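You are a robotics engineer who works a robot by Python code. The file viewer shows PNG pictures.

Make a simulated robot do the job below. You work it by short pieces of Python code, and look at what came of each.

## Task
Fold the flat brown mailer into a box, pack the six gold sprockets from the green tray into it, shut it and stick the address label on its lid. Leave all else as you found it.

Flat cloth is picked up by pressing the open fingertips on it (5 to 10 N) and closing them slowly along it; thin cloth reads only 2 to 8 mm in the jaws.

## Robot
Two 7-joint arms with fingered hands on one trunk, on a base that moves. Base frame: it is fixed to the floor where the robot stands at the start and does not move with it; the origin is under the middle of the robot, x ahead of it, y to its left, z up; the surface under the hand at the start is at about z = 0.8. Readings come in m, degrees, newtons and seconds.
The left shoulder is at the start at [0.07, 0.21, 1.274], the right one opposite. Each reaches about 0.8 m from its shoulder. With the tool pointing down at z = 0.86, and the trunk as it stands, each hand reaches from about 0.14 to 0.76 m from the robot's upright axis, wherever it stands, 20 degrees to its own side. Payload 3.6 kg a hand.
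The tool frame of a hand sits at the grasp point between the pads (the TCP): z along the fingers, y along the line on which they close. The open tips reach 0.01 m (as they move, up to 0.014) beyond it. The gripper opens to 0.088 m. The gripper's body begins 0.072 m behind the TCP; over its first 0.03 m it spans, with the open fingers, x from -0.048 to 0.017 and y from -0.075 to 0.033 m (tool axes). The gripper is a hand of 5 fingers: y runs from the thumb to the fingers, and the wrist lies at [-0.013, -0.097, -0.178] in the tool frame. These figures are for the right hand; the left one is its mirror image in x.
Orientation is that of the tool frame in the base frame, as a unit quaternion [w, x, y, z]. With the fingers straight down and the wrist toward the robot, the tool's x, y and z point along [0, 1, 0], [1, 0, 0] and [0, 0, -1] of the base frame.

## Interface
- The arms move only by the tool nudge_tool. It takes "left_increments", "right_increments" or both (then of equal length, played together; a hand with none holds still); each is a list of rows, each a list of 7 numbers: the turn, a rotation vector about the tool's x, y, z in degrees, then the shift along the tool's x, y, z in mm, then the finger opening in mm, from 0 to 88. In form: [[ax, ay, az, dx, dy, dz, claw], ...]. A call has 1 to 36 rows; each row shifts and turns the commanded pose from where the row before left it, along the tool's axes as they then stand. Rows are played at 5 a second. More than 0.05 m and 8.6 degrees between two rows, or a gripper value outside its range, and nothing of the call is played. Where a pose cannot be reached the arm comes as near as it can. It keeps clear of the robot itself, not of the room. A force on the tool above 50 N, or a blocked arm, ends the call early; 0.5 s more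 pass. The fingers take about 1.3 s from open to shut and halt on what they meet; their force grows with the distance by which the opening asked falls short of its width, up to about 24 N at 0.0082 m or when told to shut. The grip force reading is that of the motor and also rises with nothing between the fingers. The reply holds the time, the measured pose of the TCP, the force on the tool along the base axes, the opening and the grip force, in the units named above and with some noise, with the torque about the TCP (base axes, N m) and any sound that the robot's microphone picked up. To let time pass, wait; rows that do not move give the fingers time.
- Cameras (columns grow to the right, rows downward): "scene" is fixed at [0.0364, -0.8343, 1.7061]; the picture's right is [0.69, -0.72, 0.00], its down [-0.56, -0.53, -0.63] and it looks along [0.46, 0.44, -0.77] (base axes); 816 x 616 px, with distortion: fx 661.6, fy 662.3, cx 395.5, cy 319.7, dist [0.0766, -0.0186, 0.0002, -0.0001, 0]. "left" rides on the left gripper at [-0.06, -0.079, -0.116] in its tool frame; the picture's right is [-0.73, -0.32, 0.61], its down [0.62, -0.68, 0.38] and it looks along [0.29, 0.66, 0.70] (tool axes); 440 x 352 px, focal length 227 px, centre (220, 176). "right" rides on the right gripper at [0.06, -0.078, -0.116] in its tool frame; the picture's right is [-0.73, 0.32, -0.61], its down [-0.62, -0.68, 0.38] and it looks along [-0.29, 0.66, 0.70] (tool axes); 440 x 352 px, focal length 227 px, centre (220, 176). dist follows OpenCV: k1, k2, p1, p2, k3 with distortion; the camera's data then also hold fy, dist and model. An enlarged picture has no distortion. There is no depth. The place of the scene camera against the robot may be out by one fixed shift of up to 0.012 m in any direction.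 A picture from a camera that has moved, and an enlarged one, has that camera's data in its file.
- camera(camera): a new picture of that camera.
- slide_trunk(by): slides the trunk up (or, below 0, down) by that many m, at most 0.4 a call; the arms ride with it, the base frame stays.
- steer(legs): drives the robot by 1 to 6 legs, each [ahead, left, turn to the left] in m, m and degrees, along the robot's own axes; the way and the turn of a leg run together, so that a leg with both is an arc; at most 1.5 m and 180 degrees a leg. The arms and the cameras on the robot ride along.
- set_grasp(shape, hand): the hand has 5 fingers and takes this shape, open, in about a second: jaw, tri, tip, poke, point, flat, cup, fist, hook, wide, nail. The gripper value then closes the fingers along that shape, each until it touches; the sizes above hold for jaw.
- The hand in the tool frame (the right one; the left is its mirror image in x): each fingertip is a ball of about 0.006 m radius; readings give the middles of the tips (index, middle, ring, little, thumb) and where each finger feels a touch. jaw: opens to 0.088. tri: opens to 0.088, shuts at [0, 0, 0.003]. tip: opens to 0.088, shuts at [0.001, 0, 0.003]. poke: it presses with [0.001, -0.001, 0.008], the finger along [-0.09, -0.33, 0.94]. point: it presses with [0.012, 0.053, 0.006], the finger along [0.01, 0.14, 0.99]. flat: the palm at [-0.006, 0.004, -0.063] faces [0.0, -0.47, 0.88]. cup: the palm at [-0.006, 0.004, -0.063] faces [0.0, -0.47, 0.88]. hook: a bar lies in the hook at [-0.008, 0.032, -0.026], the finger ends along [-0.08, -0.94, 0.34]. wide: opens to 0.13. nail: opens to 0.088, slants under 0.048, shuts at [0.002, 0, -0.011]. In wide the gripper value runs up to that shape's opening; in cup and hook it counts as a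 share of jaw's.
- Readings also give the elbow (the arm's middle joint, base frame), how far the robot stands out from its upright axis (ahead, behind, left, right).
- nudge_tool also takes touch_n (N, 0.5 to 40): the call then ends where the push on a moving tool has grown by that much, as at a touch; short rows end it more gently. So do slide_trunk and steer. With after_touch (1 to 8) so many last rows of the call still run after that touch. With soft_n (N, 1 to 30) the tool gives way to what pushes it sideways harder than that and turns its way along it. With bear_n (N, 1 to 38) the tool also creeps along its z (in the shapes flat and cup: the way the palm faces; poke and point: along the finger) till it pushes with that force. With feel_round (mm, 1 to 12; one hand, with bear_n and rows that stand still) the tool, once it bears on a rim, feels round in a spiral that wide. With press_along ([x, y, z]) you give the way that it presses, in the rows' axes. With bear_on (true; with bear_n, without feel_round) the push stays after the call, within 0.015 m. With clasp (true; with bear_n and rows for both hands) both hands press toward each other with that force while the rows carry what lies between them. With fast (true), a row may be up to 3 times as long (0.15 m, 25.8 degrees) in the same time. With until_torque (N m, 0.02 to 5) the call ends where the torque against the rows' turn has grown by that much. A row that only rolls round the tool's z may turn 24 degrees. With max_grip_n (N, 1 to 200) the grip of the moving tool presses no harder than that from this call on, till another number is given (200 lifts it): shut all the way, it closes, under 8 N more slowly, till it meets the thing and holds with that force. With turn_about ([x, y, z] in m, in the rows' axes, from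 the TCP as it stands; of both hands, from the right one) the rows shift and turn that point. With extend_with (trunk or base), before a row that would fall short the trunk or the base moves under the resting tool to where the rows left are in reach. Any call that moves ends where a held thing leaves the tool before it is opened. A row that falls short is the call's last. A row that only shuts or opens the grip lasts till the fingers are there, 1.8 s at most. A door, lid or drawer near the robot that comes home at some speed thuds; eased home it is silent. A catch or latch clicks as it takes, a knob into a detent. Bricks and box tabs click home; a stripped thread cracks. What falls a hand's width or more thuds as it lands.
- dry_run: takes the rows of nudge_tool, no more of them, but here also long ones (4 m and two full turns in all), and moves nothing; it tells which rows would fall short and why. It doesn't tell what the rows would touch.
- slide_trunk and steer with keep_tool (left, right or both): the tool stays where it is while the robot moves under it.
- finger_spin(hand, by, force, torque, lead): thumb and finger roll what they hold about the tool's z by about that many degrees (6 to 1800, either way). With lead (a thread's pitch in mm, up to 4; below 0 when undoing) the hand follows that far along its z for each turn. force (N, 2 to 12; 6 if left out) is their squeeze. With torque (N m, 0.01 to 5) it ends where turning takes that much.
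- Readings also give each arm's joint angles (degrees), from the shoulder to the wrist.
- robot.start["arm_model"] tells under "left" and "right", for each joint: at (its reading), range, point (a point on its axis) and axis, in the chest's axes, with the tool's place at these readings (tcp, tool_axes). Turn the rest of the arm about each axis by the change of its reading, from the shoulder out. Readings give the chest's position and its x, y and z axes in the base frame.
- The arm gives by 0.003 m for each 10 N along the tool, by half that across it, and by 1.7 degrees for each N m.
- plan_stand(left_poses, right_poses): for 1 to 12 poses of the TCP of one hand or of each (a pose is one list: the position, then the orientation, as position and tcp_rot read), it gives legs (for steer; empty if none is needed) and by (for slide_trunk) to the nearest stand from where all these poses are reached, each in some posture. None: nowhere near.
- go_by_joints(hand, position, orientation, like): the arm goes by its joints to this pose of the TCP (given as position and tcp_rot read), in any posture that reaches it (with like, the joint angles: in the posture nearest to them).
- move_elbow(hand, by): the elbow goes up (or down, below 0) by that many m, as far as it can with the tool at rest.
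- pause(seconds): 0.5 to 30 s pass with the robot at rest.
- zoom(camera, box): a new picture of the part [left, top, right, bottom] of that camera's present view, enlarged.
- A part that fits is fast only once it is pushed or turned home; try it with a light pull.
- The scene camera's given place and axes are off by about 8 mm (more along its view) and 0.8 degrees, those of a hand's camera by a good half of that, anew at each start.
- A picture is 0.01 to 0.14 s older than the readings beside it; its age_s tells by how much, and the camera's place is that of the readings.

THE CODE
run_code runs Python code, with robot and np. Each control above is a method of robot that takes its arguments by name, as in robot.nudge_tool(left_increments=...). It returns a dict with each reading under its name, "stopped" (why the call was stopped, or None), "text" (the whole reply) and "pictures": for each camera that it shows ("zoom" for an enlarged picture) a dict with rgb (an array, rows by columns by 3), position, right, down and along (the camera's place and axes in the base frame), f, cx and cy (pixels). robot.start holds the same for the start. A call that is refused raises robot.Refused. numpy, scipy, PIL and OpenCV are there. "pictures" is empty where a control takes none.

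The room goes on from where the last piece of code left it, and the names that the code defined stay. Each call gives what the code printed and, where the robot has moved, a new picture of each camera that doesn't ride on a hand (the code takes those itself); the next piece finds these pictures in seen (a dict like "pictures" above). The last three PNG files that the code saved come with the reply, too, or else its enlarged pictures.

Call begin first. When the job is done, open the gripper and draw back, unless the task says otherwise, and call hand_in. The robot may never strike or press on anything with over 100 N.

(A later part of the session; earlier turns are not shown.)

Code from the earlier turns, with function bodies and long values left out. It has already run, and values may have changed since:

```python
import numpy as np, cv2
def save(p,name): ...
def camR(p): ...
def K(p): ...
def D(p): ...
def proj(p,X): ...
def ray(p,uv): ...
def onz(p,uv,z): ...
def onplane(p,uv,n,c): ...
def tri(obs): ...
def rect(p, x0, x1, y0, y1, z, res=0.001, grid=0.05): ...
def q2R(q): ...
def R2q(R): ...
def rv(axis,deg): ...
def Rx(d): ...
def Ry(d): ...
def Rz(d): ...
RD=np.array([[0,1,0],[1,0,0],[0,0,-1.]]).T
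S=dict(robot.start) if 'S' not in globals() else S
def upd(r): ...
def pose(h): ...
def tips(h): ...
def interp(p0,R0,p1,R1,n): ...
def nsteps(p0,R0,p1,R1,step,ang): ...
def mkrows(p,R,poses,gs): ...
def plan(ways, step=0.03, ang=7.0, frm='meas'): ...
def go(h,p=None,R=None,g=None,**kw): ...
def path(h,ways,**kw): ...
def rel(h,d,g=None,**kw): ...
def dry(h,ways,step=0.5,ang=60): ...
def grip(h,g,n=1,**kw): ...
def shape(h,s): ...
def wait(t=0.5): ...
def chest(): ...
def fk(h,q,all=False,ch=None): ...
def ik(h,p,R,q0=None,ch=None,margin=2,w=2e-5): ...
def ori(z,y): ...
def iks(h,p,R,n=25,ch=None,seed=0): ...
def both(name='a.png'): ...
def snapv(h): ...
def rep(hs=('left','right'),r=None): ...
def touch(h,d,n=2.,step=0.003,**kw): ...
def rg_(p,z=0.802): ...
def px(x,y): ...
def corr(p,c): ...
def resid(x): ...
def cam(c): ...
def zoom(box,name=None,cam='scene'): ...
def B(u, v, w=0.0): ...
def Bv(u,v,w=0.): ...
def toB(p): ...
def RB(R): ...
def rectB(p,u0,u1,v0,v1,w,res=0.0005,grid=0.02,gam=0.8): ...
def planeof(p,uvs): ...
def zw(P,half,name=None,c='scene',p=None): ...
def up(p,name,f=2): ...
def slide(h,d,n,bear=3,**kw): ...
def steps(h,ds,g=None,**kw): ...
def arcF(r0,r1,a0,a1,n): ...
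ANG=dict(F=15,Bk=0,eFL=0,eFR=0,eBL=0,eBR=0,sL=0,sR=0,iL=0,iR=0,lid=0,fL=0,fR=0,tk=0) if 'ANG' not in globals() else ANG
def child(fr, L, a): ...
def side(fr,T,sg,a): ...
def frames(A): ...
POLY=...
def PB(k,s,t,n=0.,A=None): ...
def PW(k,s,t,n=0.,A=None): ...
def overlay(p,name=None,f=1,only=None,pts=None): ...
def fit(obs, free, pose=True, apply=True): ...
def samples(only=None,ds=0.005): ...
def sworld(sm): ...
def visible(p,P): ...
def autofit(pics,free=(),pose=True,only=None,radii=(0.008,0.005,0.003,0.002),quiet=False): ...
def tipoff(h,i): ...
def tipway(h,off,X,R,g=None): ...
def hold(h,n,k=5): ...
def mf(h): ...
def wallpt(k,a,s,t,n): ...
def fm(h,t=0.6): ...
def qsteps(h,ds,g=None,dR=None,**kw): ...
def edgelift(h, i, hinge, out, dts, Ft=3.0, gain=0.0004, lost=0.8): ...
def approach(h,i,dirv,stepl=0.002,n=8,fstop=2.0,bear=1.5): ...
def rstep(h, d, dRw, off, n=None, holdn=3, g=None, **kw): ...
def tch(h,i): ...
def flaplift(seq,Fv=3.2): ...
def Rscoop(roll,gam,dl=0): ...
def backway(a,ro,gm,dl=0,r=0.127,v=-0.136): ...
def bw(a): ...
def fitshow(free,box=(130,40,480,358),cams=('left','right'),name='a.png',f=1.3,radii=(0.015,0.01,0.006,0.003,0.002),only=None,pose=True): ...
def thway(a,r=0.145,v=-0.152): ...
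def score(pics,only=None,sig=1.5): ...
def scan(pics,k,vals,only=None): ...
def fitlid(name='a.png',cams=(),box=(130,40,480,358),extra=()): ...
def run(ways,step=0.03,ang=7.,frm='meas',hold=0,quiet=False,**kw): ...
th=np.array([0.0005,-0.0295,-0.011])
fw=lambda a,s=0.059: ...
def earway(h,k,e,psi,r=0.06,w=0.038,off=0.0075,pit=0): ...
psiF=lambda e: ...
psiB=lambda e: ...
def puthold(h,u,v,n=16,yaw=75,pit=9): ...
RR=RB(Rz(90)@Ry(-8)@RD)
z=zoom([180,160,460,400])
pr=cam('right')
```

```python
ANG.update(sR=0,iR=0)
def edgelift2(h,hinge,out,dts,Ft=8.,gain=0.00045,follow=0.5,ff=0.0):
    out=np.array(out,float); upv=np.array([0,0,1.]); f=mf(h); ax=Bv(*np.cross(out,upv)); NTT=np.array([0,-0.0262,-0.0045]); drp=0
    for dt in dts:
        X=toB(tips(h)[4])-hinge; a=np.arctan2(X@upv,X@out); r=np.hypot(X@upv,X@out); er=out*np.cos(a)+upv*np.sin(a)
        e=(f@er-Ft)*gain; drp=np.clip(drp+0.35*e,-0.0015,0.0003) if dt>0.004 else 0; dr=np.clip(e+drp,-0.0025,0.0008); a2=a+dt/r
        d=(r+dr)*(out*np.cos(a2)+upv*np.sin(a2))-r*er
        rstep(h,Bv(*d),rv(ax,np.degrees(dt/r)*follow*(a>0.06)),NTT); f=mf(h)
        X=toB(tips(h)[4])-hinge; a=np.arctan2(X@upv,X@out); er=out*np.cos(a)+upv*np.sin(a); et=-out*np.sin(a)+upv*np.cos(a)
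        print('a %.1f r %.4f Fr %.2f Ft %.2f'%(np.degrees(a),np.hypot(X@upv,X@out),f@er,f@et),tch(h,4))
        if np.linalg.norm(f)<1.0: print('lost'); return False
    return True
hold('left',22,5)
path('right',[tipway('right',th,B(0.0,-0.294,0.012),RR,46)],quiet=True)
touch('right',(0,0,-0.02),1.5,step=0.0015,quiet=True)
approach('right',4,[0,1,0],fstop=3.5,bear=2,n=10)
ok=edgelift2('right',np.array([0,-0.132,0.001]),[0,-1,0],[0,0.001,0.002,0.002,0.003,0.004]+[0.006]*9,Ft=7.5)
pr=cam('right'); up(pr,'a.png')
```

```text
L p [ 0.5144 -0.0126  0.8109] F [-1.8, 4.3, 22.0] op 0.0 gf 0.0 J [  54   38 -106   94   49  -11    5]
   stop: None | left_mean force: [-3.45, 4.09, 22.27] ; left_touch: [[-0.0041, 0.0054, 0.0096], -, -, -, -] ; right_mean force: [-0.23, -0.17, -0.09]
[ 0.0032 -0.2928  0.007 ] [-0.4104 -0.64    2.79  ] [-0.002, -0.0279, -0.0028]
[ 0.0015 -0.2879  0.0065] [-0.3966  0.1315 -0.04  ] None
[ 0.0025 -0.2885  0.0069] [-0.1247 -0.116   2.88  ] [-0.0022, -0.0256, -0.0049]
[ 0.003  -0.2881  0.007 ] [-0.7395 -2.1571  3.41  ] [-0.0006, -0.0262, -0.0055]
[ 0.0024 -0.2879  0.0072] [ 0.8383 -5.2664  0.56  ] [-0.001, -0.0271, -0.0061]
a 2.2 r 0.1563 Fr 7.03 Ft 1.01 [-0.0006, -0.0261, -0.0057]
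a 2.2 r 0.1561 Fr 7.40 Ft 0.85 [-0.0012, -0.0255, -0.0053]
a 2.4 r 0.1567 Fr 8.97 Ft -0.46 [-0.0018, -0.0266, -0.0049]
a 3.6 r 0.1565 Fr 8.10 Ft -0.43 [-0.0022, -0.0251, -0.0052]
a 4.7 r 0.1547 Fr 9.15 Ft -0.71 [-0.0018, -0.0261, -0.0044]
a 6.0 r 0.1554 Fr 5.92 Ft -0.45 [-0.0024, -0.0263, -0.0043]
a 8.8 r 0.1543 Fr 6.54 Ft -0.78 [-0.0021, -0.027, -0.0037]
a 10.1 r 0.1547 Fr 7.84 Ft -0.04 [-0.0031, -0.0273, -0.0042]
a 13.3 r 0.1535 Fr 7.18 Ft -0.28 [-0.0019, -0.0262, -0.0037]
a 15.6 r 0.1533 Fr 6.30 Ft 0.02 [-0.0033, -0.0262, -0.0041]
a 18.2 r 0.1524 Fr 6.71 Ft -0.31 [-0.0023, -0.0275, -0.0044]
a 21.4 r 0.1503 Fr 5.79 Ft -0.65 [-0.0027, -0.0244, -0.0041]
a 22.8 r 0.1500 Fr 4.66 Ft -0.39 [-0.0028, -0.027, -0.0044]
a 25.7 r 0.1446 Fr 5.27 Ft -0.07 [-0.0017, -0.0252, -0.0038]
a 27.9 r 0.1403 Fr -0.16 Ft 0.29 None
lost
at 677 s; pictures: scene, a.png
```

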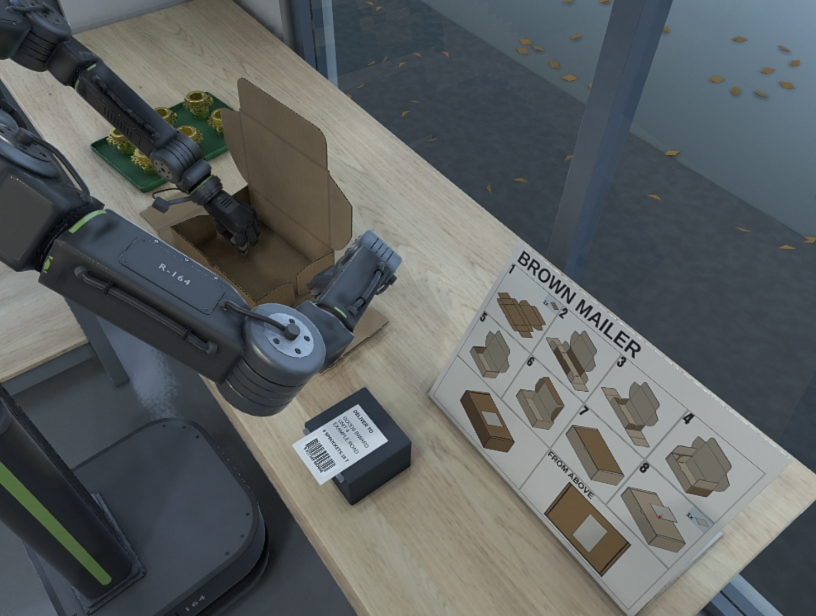

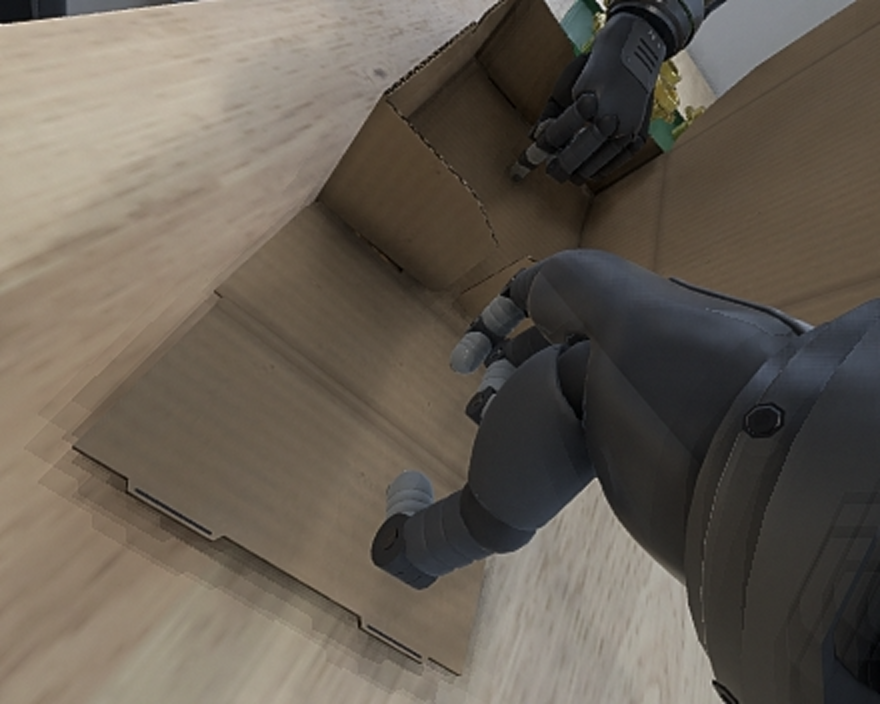

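```python
pr1=pr
path('right',[tipway('right',th,B(0.0,-0.31,0.06),RR,46),tipway('right',th,B(0.0,-0.31,0.02),RR,46)],hold=2,quiet=True)
pr=cam('right'); up(pr,'a.png'); ANG.update(sR=0,iR=12)
scan([pr,pr1],'iR',np.arange(0,30,1.),['iR']); autofit([pr,pr1],['iR'],radii=(0.004,0.002),only=['sR','iR','base','F','eFR','eBR']); overlay(pr,'a.png',2); print(PB('iR',0.0715,0))
```

```text
fit n 425 med 0.76 moved [-1.1  0.6] -0.12 c [ 0.5093 -0.0508  0.8   ] yaw -2.82 {'iR': 12.7}
[ 0.     -0.2817  0.0173]
at 679 s; pictures: scene, a.png
```

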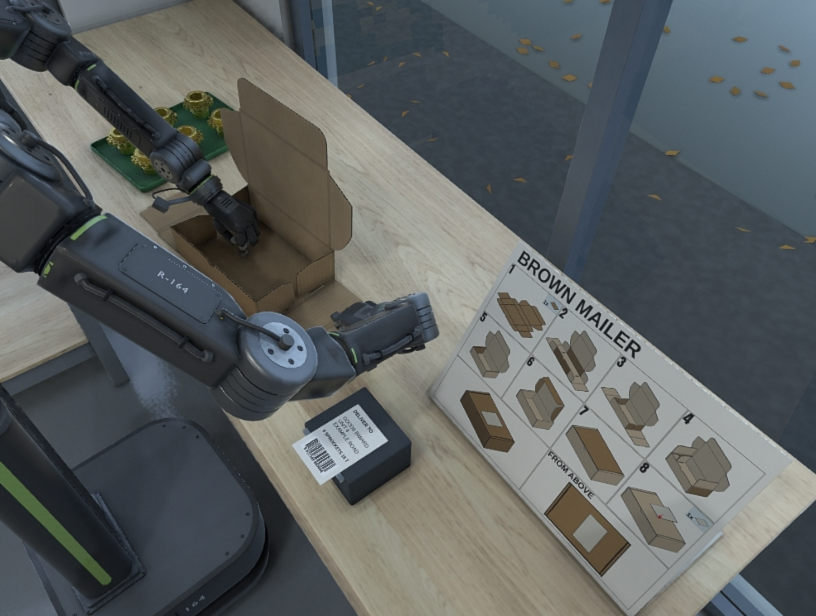

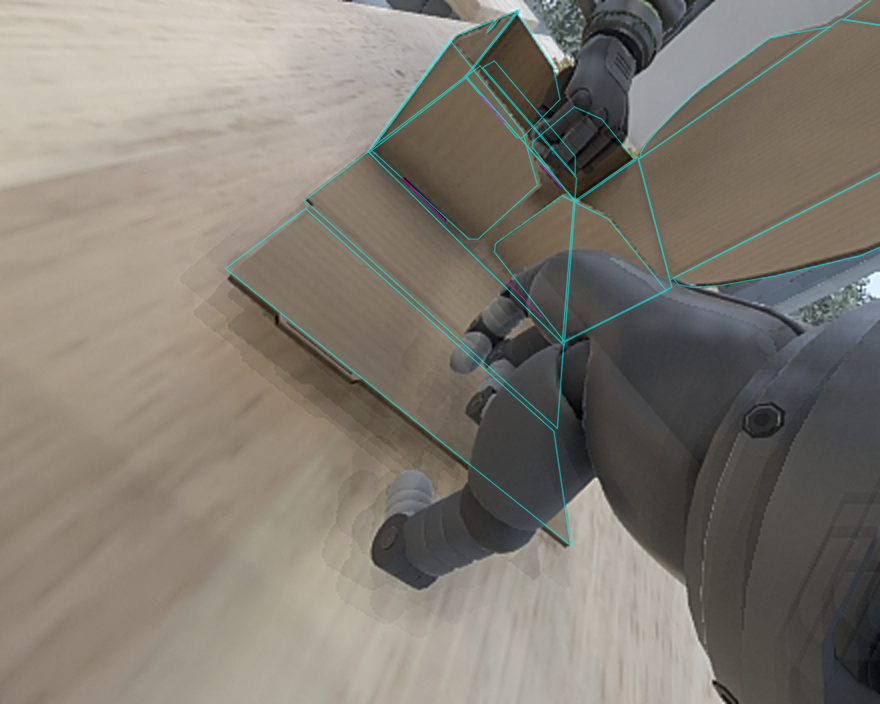

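```python
rel('left',(0,0,0.015),quiet=True)
R=RB(Rz(-75)@Ry(-2)@RD); path('left',[tipway('left',tipoff('left',0),B(0.0,0.052,0.02),R)],quiet=True); touch('left',(0,0,-0.025),3,step=0.002,quiet=True); hold('left',16,8)
def thg(h,g): return np.array([0.0005*(1 if h=='right' else -1),-(g/2+6.5)/1000,-0.011])
def sideway(h,vin,w,pit,g=46,u=0.0):
    sg=1 if h=='left' else -1
    return tipway(h,thg(h,g),B(u,sg*(0.132-vin),w),RB(Rz(-sg*90)@Ry(-pit)@RD),g)
def pol(h,a,r,pit,g=46): return sideway(h,-r*np.cos(np.radians(a)),0.001+r*np.sin(np.radians(a)),pit,g)
path('right',[sideway('right',-0.165,0.009,12),sideway('right',-0.138,0.008,12)],step=0.006,hold=2); print(toB(tips('right'))[[0,4]])
path('right',[pol('right',a,r,12) for a,r in zip(np.linspace(7,55,9),np.linspace(0.137,0.130,9))],step=0.007,hold=3,frm='cmd'); print(mf('right'))
pr=cam('right'); z=zoom([180,160,460,400]); ANG.update(sR=45,iR=28); overlay(pr,'a.png',2); overlay(z,'b.png',1.2)
```

```text
L p [0.5134 0.0018 0.8122] F [0.2, -2.0, 16.5] op 0.0 gf 0.1 J [  57   38 -108   96   52  -18    5]
   stop: None | left_mean force: [-0.21, -1.92, 15.38] ; left_touch: [[-0.0034, 0.0023, 0.0097], -, -, -, -] ; right_mean force: [0.06, 0.02, -0.05]
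R p [ 0.4982 -0.2898  0.805 ] F [-0.5, -2.4, -0.1] op 0.0457 gf 0.1 J [  29   47  -57   68  115  -62 -105]
   stop: None | left_mean force: [-1.09, 0.97, 16.46] ; left_touch: [[-0.004, 0.0019, 0.0085], -, -, -, -] ; right_mean force: [0.14, -1.88, 0.41] ; right_touch: [-, -, -, -, [-0.003, -0.0394, -0.0228]]
[[ 0.001  -0.2134  0.0206]
 [ 0.0006 -0.271   0.0093]]
R p [ 0.5011 -0.2246  0.9037] F [0.9, -0.4, -0.8] op 0.0451 gf 0.0 J [ 34  54 -59  95 108 -57 -80]
   stop: None | left_mean force: [0.9, -3.72, 12.38] ; left_touch: [[-0.0079, -0.0104, 0.0035], -, -, -, -] ; right_mean force: [-0.06, -0.88, -0.34] ; right_touch: [-, -, -, -, [0.0003, -0.0242, -0.0115]]
[-0.0167 -0.8819 -0.34  ]
at 694 s; pictures: scene, a.png, b.png
```

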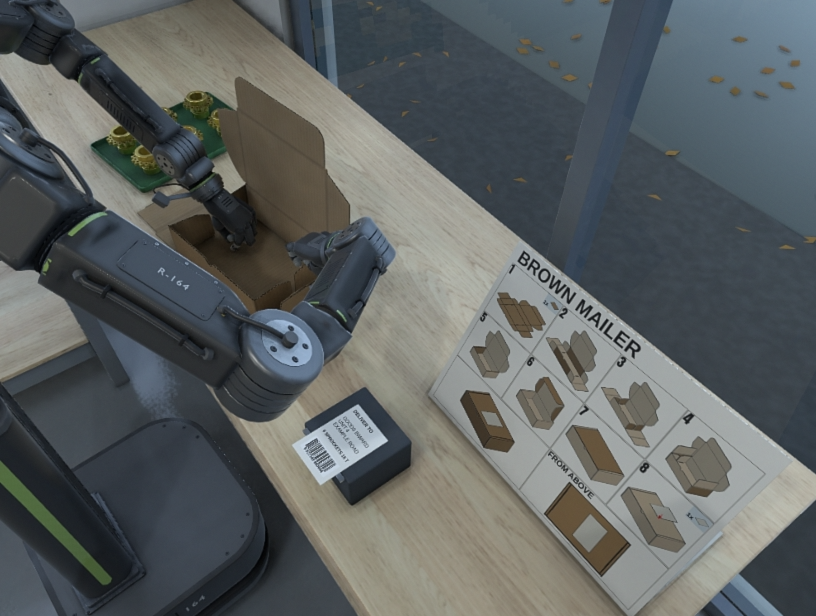

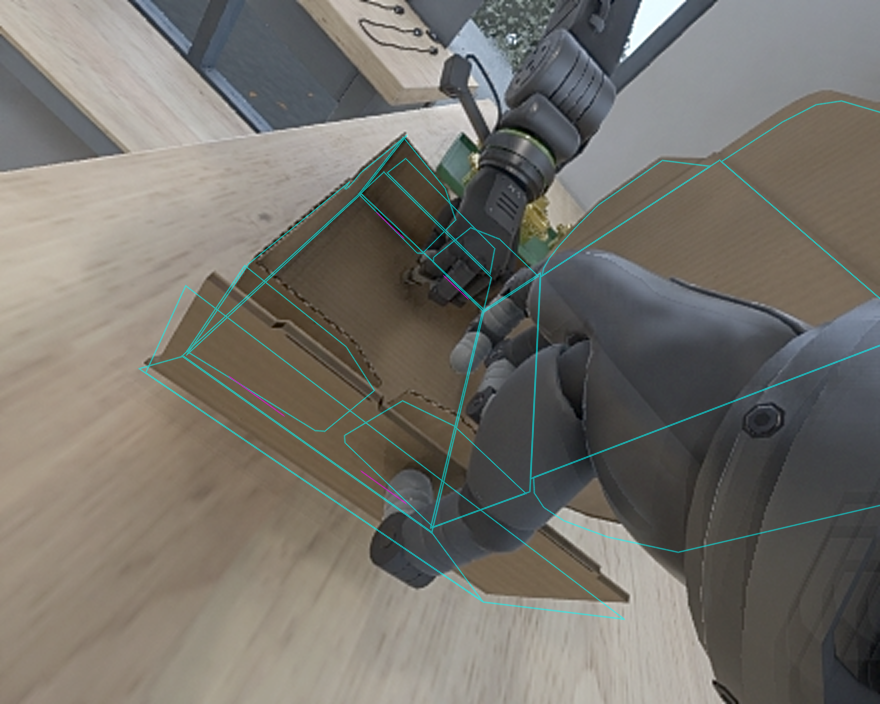

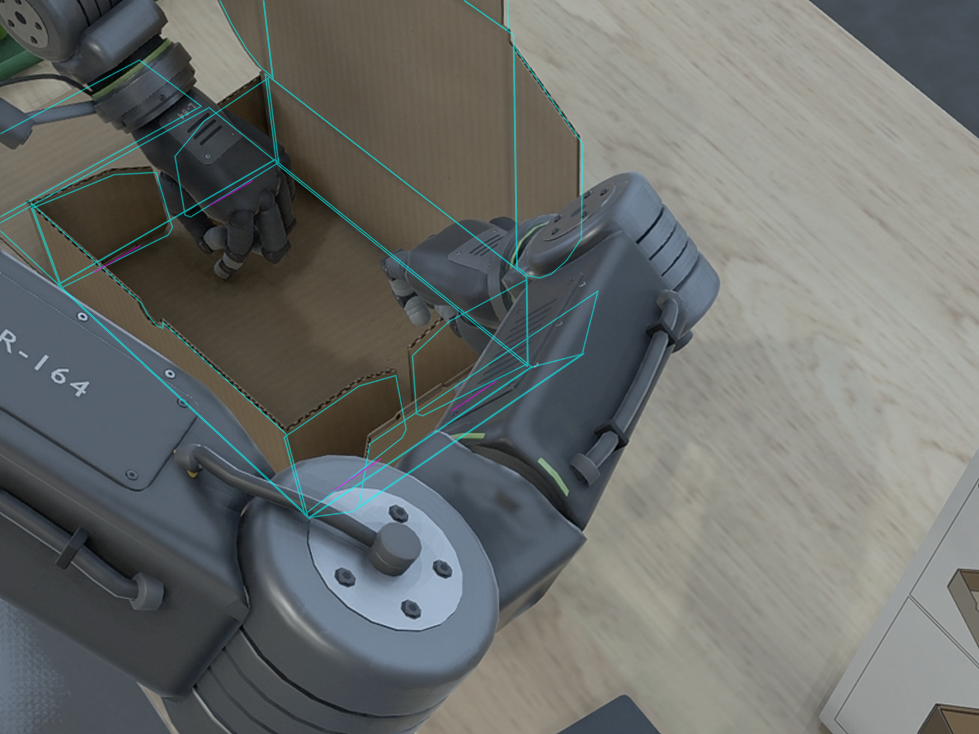

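```python
print(toB(tips('left')),S['left_position'])
path('right',[pol('right',a,0.132,12) for a in (45,35,27)],step=0.007,hold=2); print(mf('right'))
rel('left',(0,0,0.03),quiet=True)
R=RB(Rz(-75)@Ry(-12)@RD); wait(0.6); print(S['left_fingertips'][0])
path('left',[tipway('left',np.array([-0.002,0.002,0.004]),B(0.0,0.04,0.02),R)],quiet=True); touch('left',(0,0,-0.025),3,step=0.002,quiet=True); hold('left',11,8)
z=zoom([130,120,460,400]); pr=cam('right'); ANG.update(sR=20,iR=20); autofit([z,pr],['F','Bk','lid','eFL','eBL','eFR','eBR'],radii=(0.008,0.004,0.002),only=[k for k in POLY if k not in('sR','iR')]); overlay(z,'b.png',1.3); overlay(pr,'a.png',2)
```

```text
[[-0.005   0.064   0.011 ]
 [ 0.0087  0.0599  0.0466]
 [ 0.0196  0.0668  0.0528]
 [ 0.0296  0.0708  0.0592]
 [-0.0047  0.0565  0.0424]] [0.5138, 0.0024, 0.8075]
R p [ 0.4979 -0.2692  0.8559] F [0.1, 0.5, 0.1] op 0.046 gf 0.1 J [ 30  52 -57  82 113 -61 -93]
   stop: None | left_mean force: [0.5, -1.17, 16.62] ; left_touch: [[-0.0055, -0.0101, 0.0039], -, -, -, -] ; right_mean force: [0.12, -0.4, -0.33]
[ 0.1395 -0.3936 -0.33  ]
[-0.0019, 0.0007, 0.0034]
L p [ 0.5131 -0.0084  0.8098] F [1.3, 0.1, 11.4] op 0.0 gf 0.1 J [  54   39 -108   94   51   -6    2]
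   stop: None | left_mean force: [0.45, -0.18, 8.96] ; left_touch: [[-0.0045, 0.0018, 0.0078], -, -, -, -] ; right_mean force: [-0.08, -0.16, -0.22]
fit n 668 med 0.76 moved [-0.5  3.6] 0.57 c [ 0.509  -0.0472  0.8   ] yaw -2.25 {'F': 89.5, 'Bk': 85.8, 'lid': -1.0, 'eFL': 95.8, 'eBL': 93.7, 'eFR': 94.5, 'eBR': 95.3}
at 703 s; pictures: scene, b.png, a.png
```

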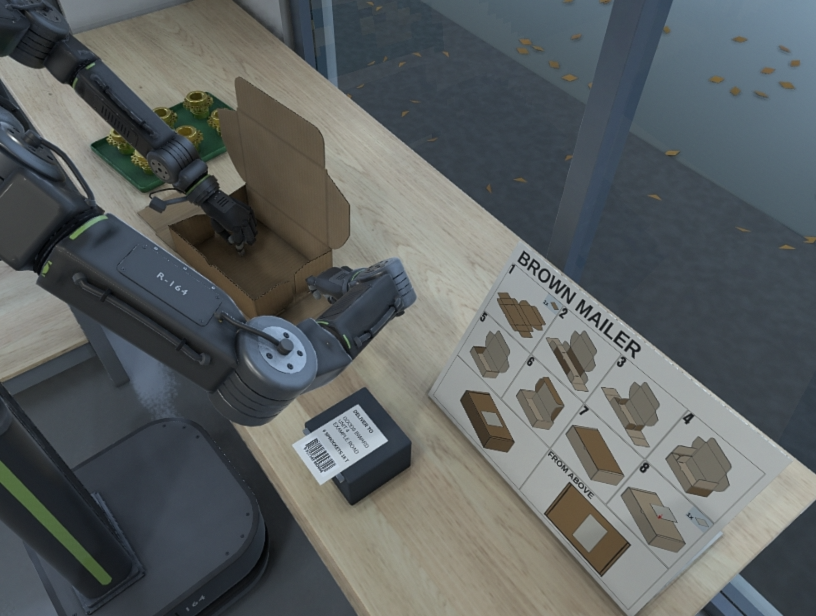

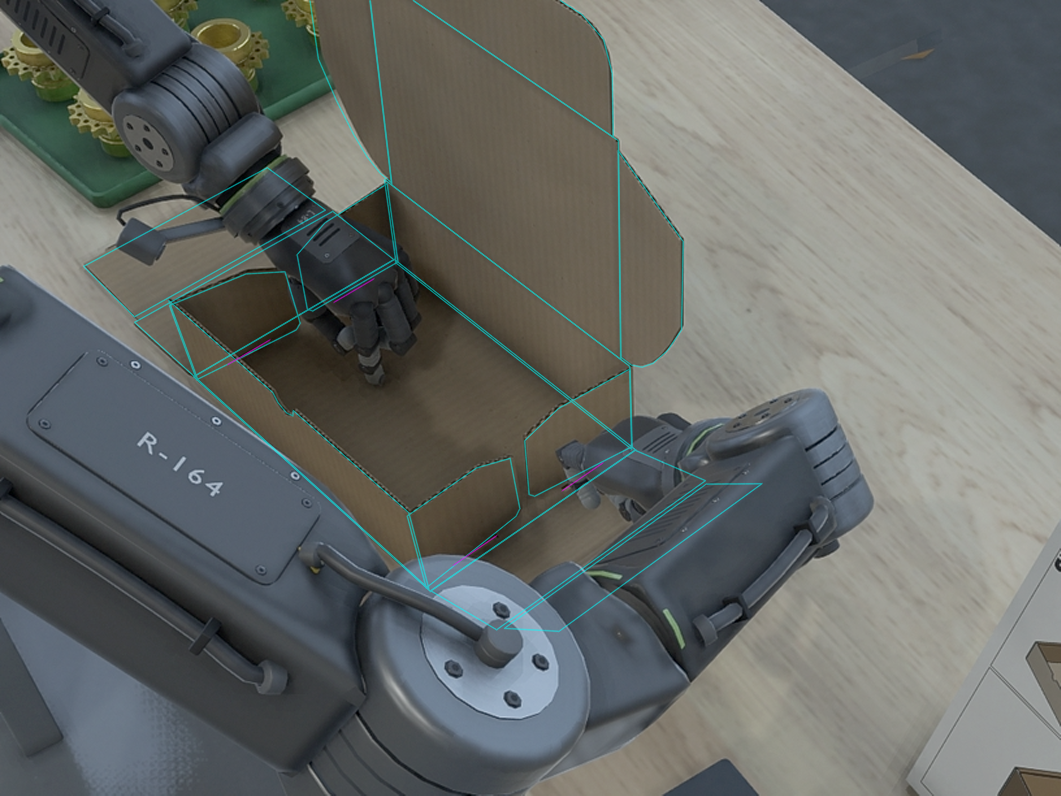

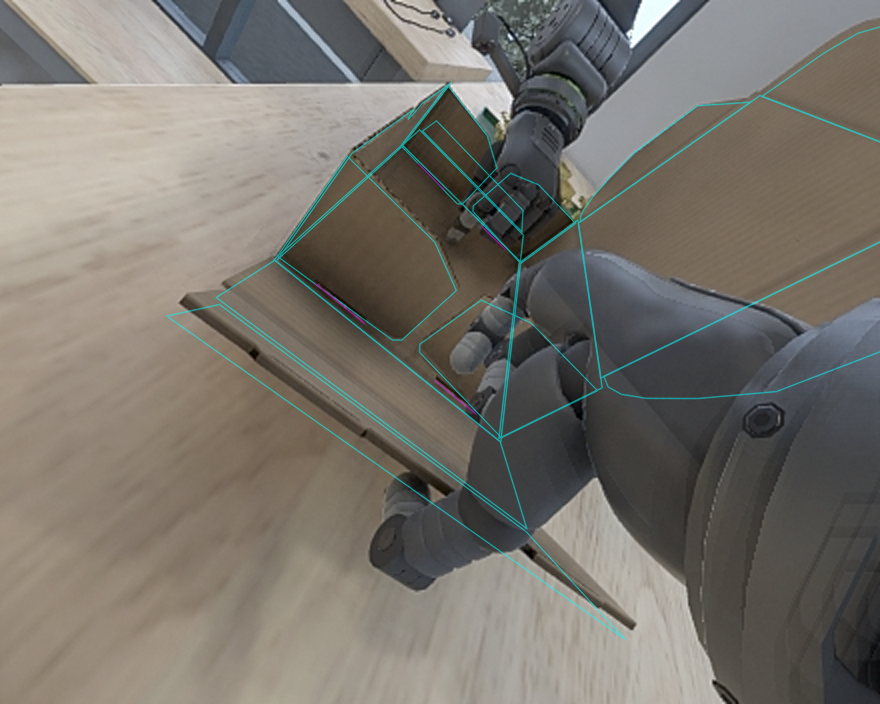

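```python
def inpt(phi,s,off=0.007):
    f=np.radians(phi); return np.array([0,0.076])+0.005*np.array([np.sin(f/2),np.cos(f/2)])+s*np.array([np.sin(f),np.cos(f)])+off*np.array([-np.cos(f),np.sin(f)])
path('right',[pol('right',a,0.131,12) for a in np.linspace(33,82,9)],step=0.007,hold=3); print(mf('right'))
path('right',[pol('right',a,0.131,10,40) for a in (88,94)]+[sideway('right',*inpt(f,0.054),8,36) for f in (28,38)],step=0.005,hold=3,frm='cmd'); print(mf('right'),toB(tips('right'))[[0,4]])
pr=cam('right'); z=zoom([180,160,460,400]); ANG.update(sR=89,iR=38); overlay(pr,'a.png',2); overlay(z,'b.png',1.2); overlay(cam('left'),'c.png',2)
```

```text
R p [ 0.5051 -0.1664  0.9254] F [0.6, -1.1, 0.0] op 0.0459 gf 0.2 J [ 36  49 -59 100 101 -56 -68]
   stop: None | left_mean force: [-2.39, 5.12, 12.99] ; left_touch: [[-0.0037, 0.0048, 0.0078], -, -, -, -] ; right_mean force: [-0.05, -0.89, -0.03] ; right_touch: [-, -, -, -, [-0.0012, -0.0251, -0.007]]
[-0.015  -0.8913 -0.03  ]
R p [ 0.5067 -0.1237  0.9196] F [0.0, -1.8, -0.3] op 0.0366 gf 0.0 J [ 40  44 -65 102  90 -54 -56]
   stop: None | left_mean force: [-2.08, 5.31, 12.72] ; left_touch: [[-0.0039, 0.0051, 0.0089], -, -, -, -] ; right_mean force: [0.19, -1.29, 0.78] ; right_touch: [-, -, -, -, [-0.0028, -0.0211, -0.0044]]
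[ 0.2405 -1.2815  0.78  ] [[-0.0005 -0.0541  0.1336]
 [-0.0001 -0.1035  0.1279]]
at 711 s; pictures: scene, a.png, b.png, c.png
```

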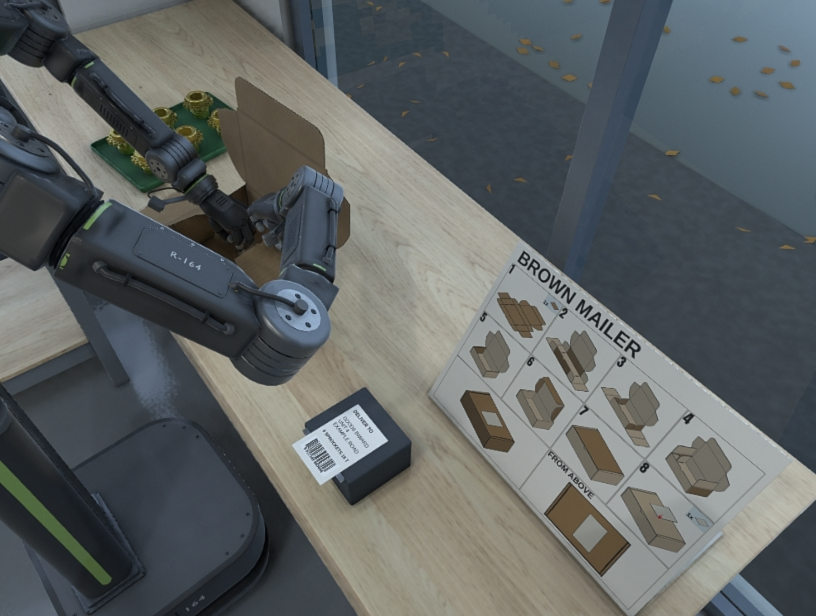

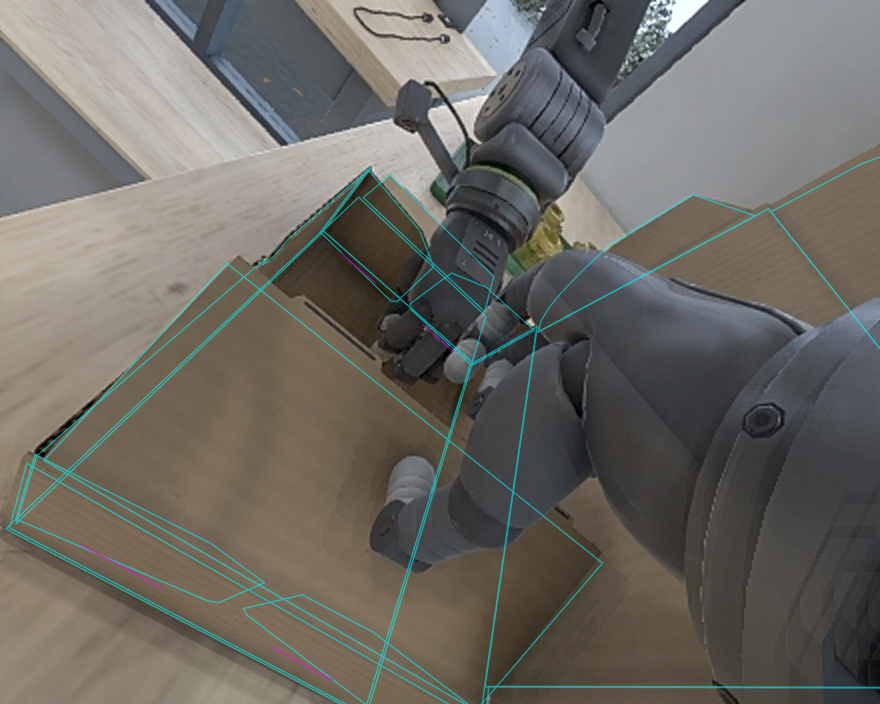

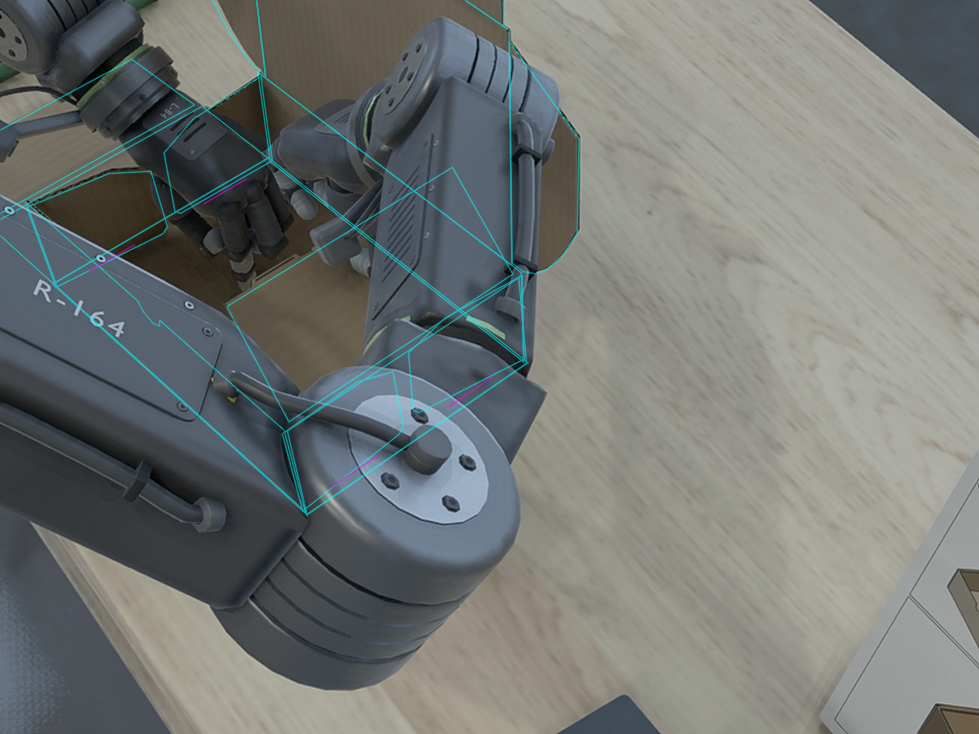

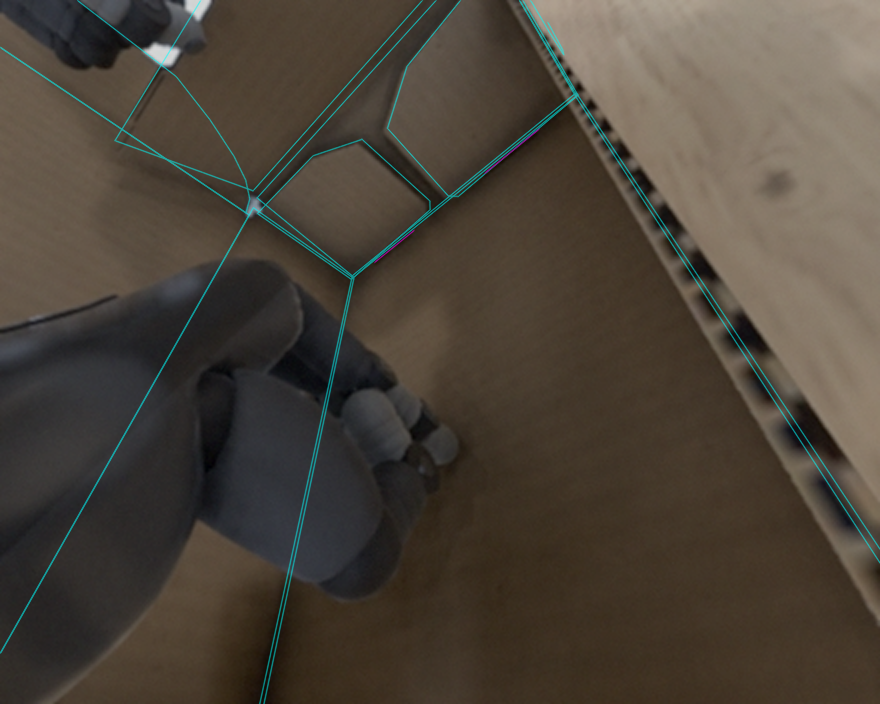

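```python
path('right',[sideway('right',*inpt(f,0.054),p_,g_) for f,p_,g_ in [(48,5,34),(58,2,32),(68,-2,30),(78,-6,28),(88,-9,26)]],step=0.005,hold=3); print(mf('right'),toB(tips('right'))[[0,4]])
path('right',[sideway('right',*inpt(f,0.054),p_,g_) for f,p_,g_ in [(97,-12,24),(106,-14,22)]],step=0.005,hold=3,frm='cmd'); print(mf('right'),toB(tips('right'))[[0,4]])
ANG.update(sR=88,iR=110); overlay(cam('left'),'a.png',2)
path('right',[sideway('right',*inpt(f,0.056,0.008),p_,g_) for f,p_,g_ in [(90,-8,26),(70,0,30),(50,6,36)]]+[pol('right',95,0.135,10,46),pol('right',80,0.14,10,46),pol('right',75,0.17,10,46)],step=0.008,hold=3,frm='cmd'); print(mf('right'))
pr=cam('right'); pl=cam('left'); ANG.update(sR=60,iR=60); overlay(pr,'b.png',2); overlay(pl,'c.png',2)
```

```text
R p [ 0.5068 -0.1035  0.8759] F [1.0, 1.1, 2.8] op 0.0272 gf 0.1 J [ 44  34 -74  98  70 -61 -39]
   stop: None | left_mean force: [-1.62, 3.57, 11.51] ; left_touch: [[-0.0032, 0.0072, 0.0092], -, -, -, -] ; right_mean force: [0.47, 0.86, 2.28] ; right_touch: [-, -, -, -, [-0.0024, -0.0148, -0.0054]]
[0.4359 0.8778 2.28  ] [[-0.0016 -0.0364  0.0839]
 [-0.0026 -0.0739  0.0909]]
R p [ 0.5071 -0.1067  0.8562] F [-0.1, 1.3, 1.1] op 0.0237 gf 0.0 J [ 45  32 -77  96  65 -63 -37]
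   stop: None | left_mean force: [-1.57, 2.6, 11.4] ; left_touch: [[-0.0036, 0.0057, 0.0092], -, -, -, -] ; right_mean force: [0.23, 0.71, 1.91] ; right_touch: [-, -, -, -, [-0.0008, -0.0155, -0.0043]]
[0.202  0.7185 1.91  ] [[-0.0015 -0.0404  0.0628]
 [-0.0012 -0.0747  0.0711]]
R p [ 0.5048 -0.1932  0.9603] F [-0.9, 0.2, -0.9] op 0.0458 gf 0.1 J [ 40  54 -59 104 103 -59 -65]
   stop: None | left_mean force: [-0.84, 2.82, 11.33] ; left_touch: [[-0.0041, 0.0064, 0.0093], -, -, -, -] ; right_mean force: [-0.24, -0.34, -0.18]
[-0.2265 -0.3492 -0.18  ]
at 722 s; pictures: scene, a.png, b.png, c.png
```

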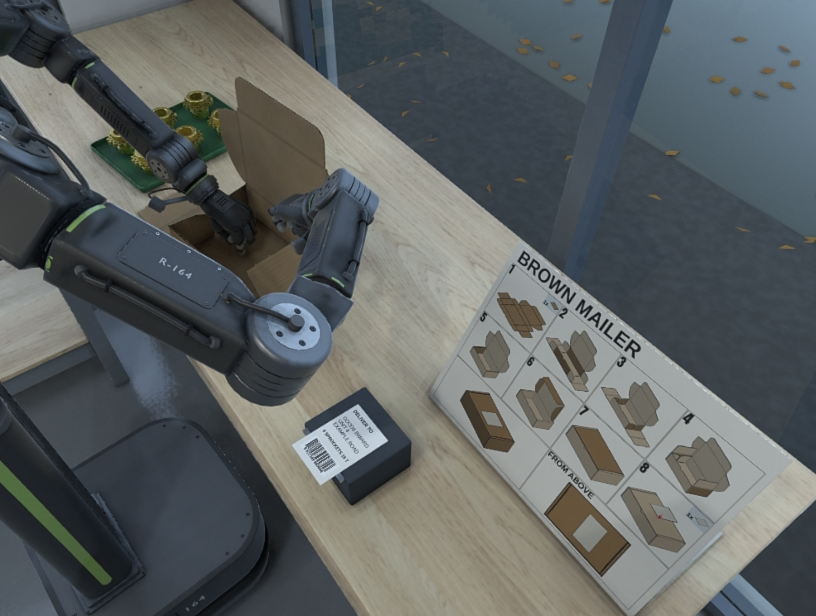

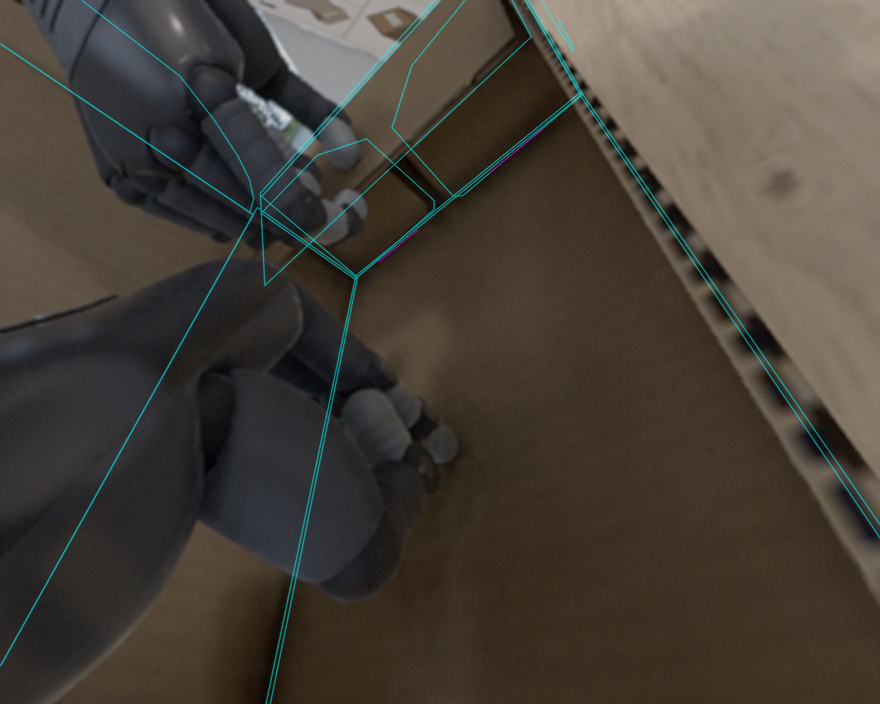

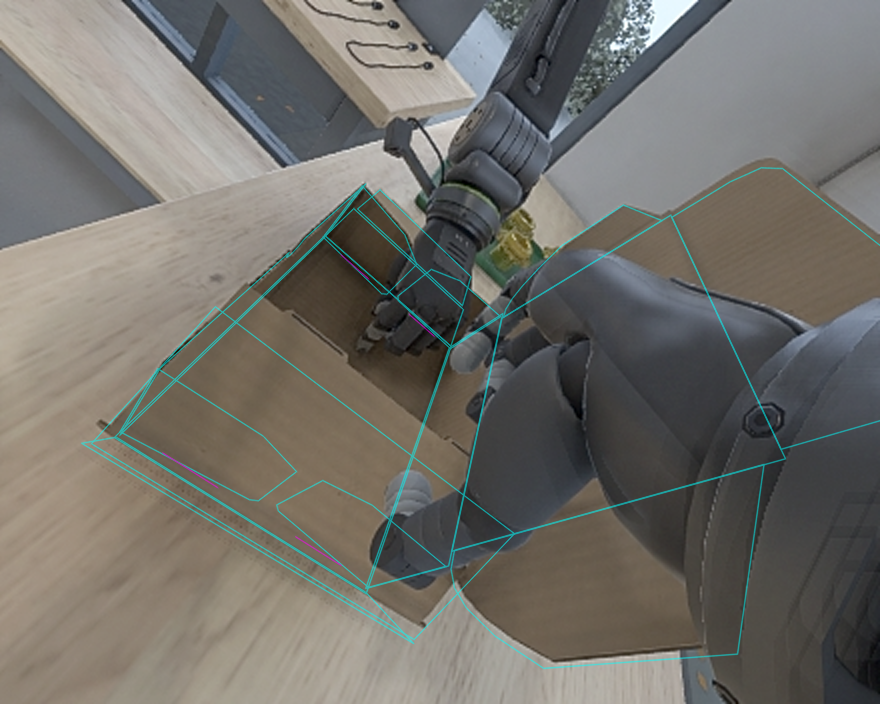

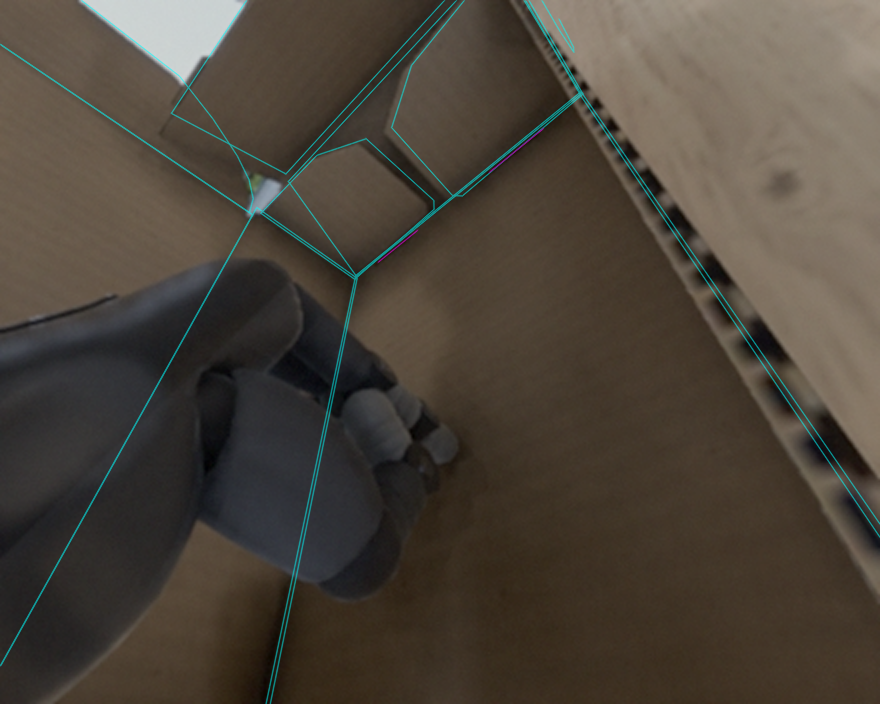

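```python
ANG.update(sR=65,iR=65); autofit([pr,pl,zoom([130,120,460,400])],['F','Bk','lid','sR','iR'],radii=(0.008,0.005,0.003,0.002))
def fingerpt(al,phi,s,off=0.0075):
    q=inpt(phi,s,off); d=np.radians(90-al); c,sn=np.cos(d),np.sin(d); q=q-[0,0.001]
    return np.array([c*q[0]-sn*q[1], sn*q[0]+c*q[1]+0.001])
def pinchway(h,T,Fg,u=-0.008,squeeze=0):
    sg=1 if h=='left' else -1; T=np.array(T); Fg=np.array(Fg); d=Fg-T; L=np.linalg.norm(d); pit=np.degrees(np.arctan2(d[1],d[0])); M=(T+Fg)/2
    g=float(np.clip(L*1000-12-squeeze,0,88)); R=RB(Rz(-sg*90)@Ry(-pit)@RD)
    return tipway(h,np.array([0,0,0.002]),B(u,sg*(0.132-M[0]),M[1]),R,g)
def rollpath(h):
    W=[]
    for al,ph,pt,L in [(48,58,38,0.072),(62,60,38,0.072),(69,66,36,0.072),(76,72,33,0.072),(83,79,30,0.072)]:
        Fg=fingerpt(al,ph,0.054); W.append(pinchway(h,Fg-L*np.array([np.cos(np.radians(pt)),np.sin(np.radians(pt))]),Fg))
    for ph,s,wT in [(86,.054,.060),(96,.054,.057),(106,.053,.054),(116,.052,.050),(126,.051,.046),(136,.050,.042),(146,.049,.038),(156,.048,.035),(165,.048,.032),(172,.048,.031)]:
        W.append(pinchway(h,(-0.0068,wT),fingerpt(90,ph,s)))
    return W
W=rollpath('right'); print([round(w[2]) for w in W])
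p,R=pose('right'); path('right',[(p+Bv(0,-0.05,0.0),R)],quiet=True); shape('right','jaw')
dry('right',W,0.1,25)
```

```text
fit n 823 med 0.89 moved [1.3 0. ] -0.02 c [ 0.5103 -0.0472  0.8   ] yaw -2.27 {'F': 88.3, 'Bk': 85.6, 'lid': -0.1, 'sR': 66.5, 'iR': 64.2}
[60, 60, 60, 60, 60, 59, 57, 54, 50, 46, 40, 33, 26, 19, 14]
every row is in reach
right fingertips at the last pose, as now bent (base frame): [[0.494, -0.124, 0.828], [0.508, -0.129, 0.827], [0.522, -0.129, 0.83], [0.535, -0.134, 0.843], [0.494, -0.222, 0.834]]
at 723 s; pictures: scene, 661_zoom.png
```

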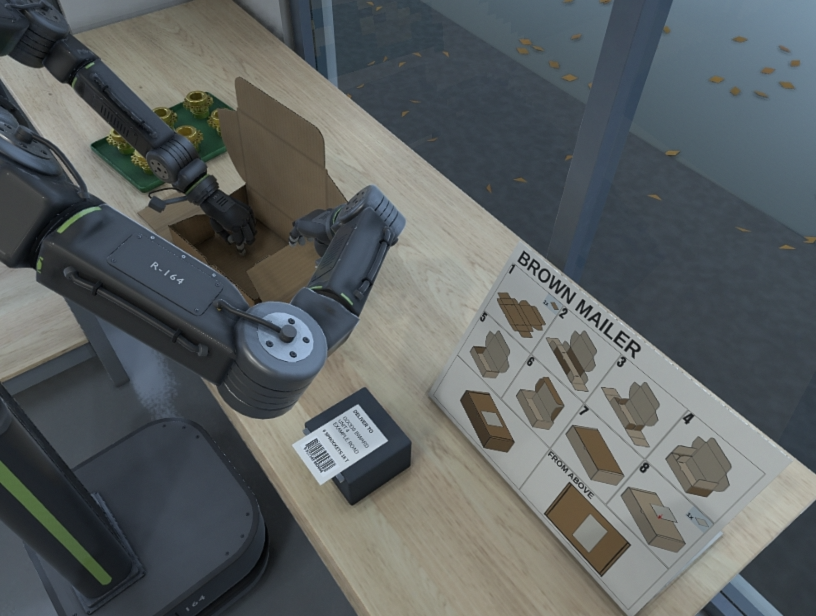

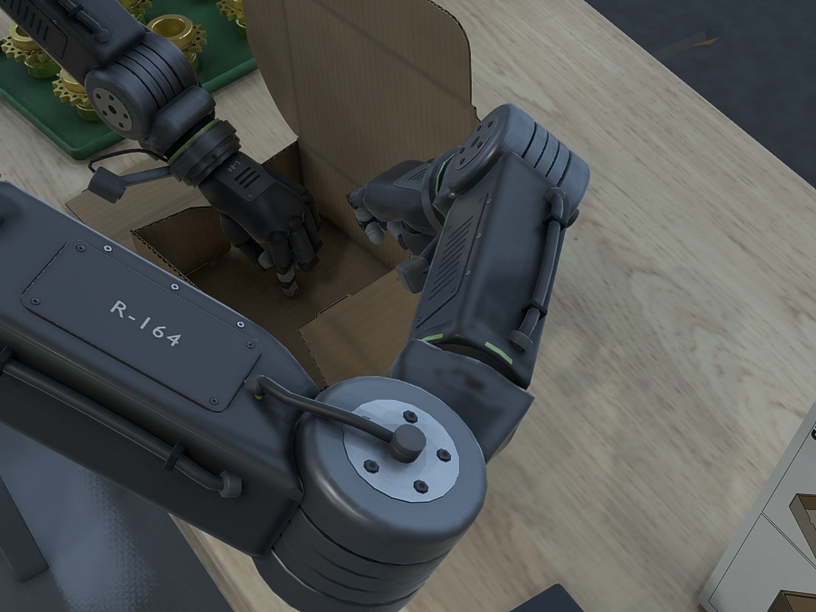

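```python
def st(h):
    print('F',mf(h).round(2),'op',S[h+'_opening'],'gf',S[h+'_gripper_force'],'touch',S[h+'_touch'] if h+'_touch' in S['text'] else None, [l for l in S['text'].split('\n') if 'sound' in l or 'click' in l or 'heard' in l])
path('right',W[:1],step=0.012,ang=5,hold=2,quiet=True)
path('right',W[1:6],step=0.005,ang=3,hold=3,frm='meas',quiet=True); st('right'); print(toB(tips('right'))[[0,1,4]])
ANG.update(sR=89,iR=86); overlay(cam('right'),'a.png',2)
path('right',W[6:11],step=0.005,ang=3,hold=3,frm='cmd',quiet=True); st('right'); print(toB(tips('right'))[[0,1,4]])
ANG.update(sR=89,iR=136); overlay(cam('right'),'b.png',2); overlay(cam('left'),'c.png',2)
```

```text
F [-0.08 -0.6   1.23] op 0.0589 gf 0.1 touch [None, [-0.0085, 0.0357, 0.0095], None, None, [0.0003, -0.0313, 0.0055]] []
[[-0.0117 -0.0747  0.0904]
 [ 0.0038 -0.0742  0.092 ]
 [-0.0068 -0.1398  0.0608]]
F [ 0.04 -2.53  3.71] op 0.0395 gf 1.0 touch [[0.0056, 0.0225, 0.0078], None, [-0.0242, 0.0204, 0.0049], None, [-0.0001, -0.0214, 0.0033]] []
[[-0.0119 -0.0867  0.0495]
 [ 0.0014 -0.0857  0.0486]
 [-0.0076 -0.1389  0.0445]]
at 734 s; pictures: scene, a.png, b.png, c.png
```

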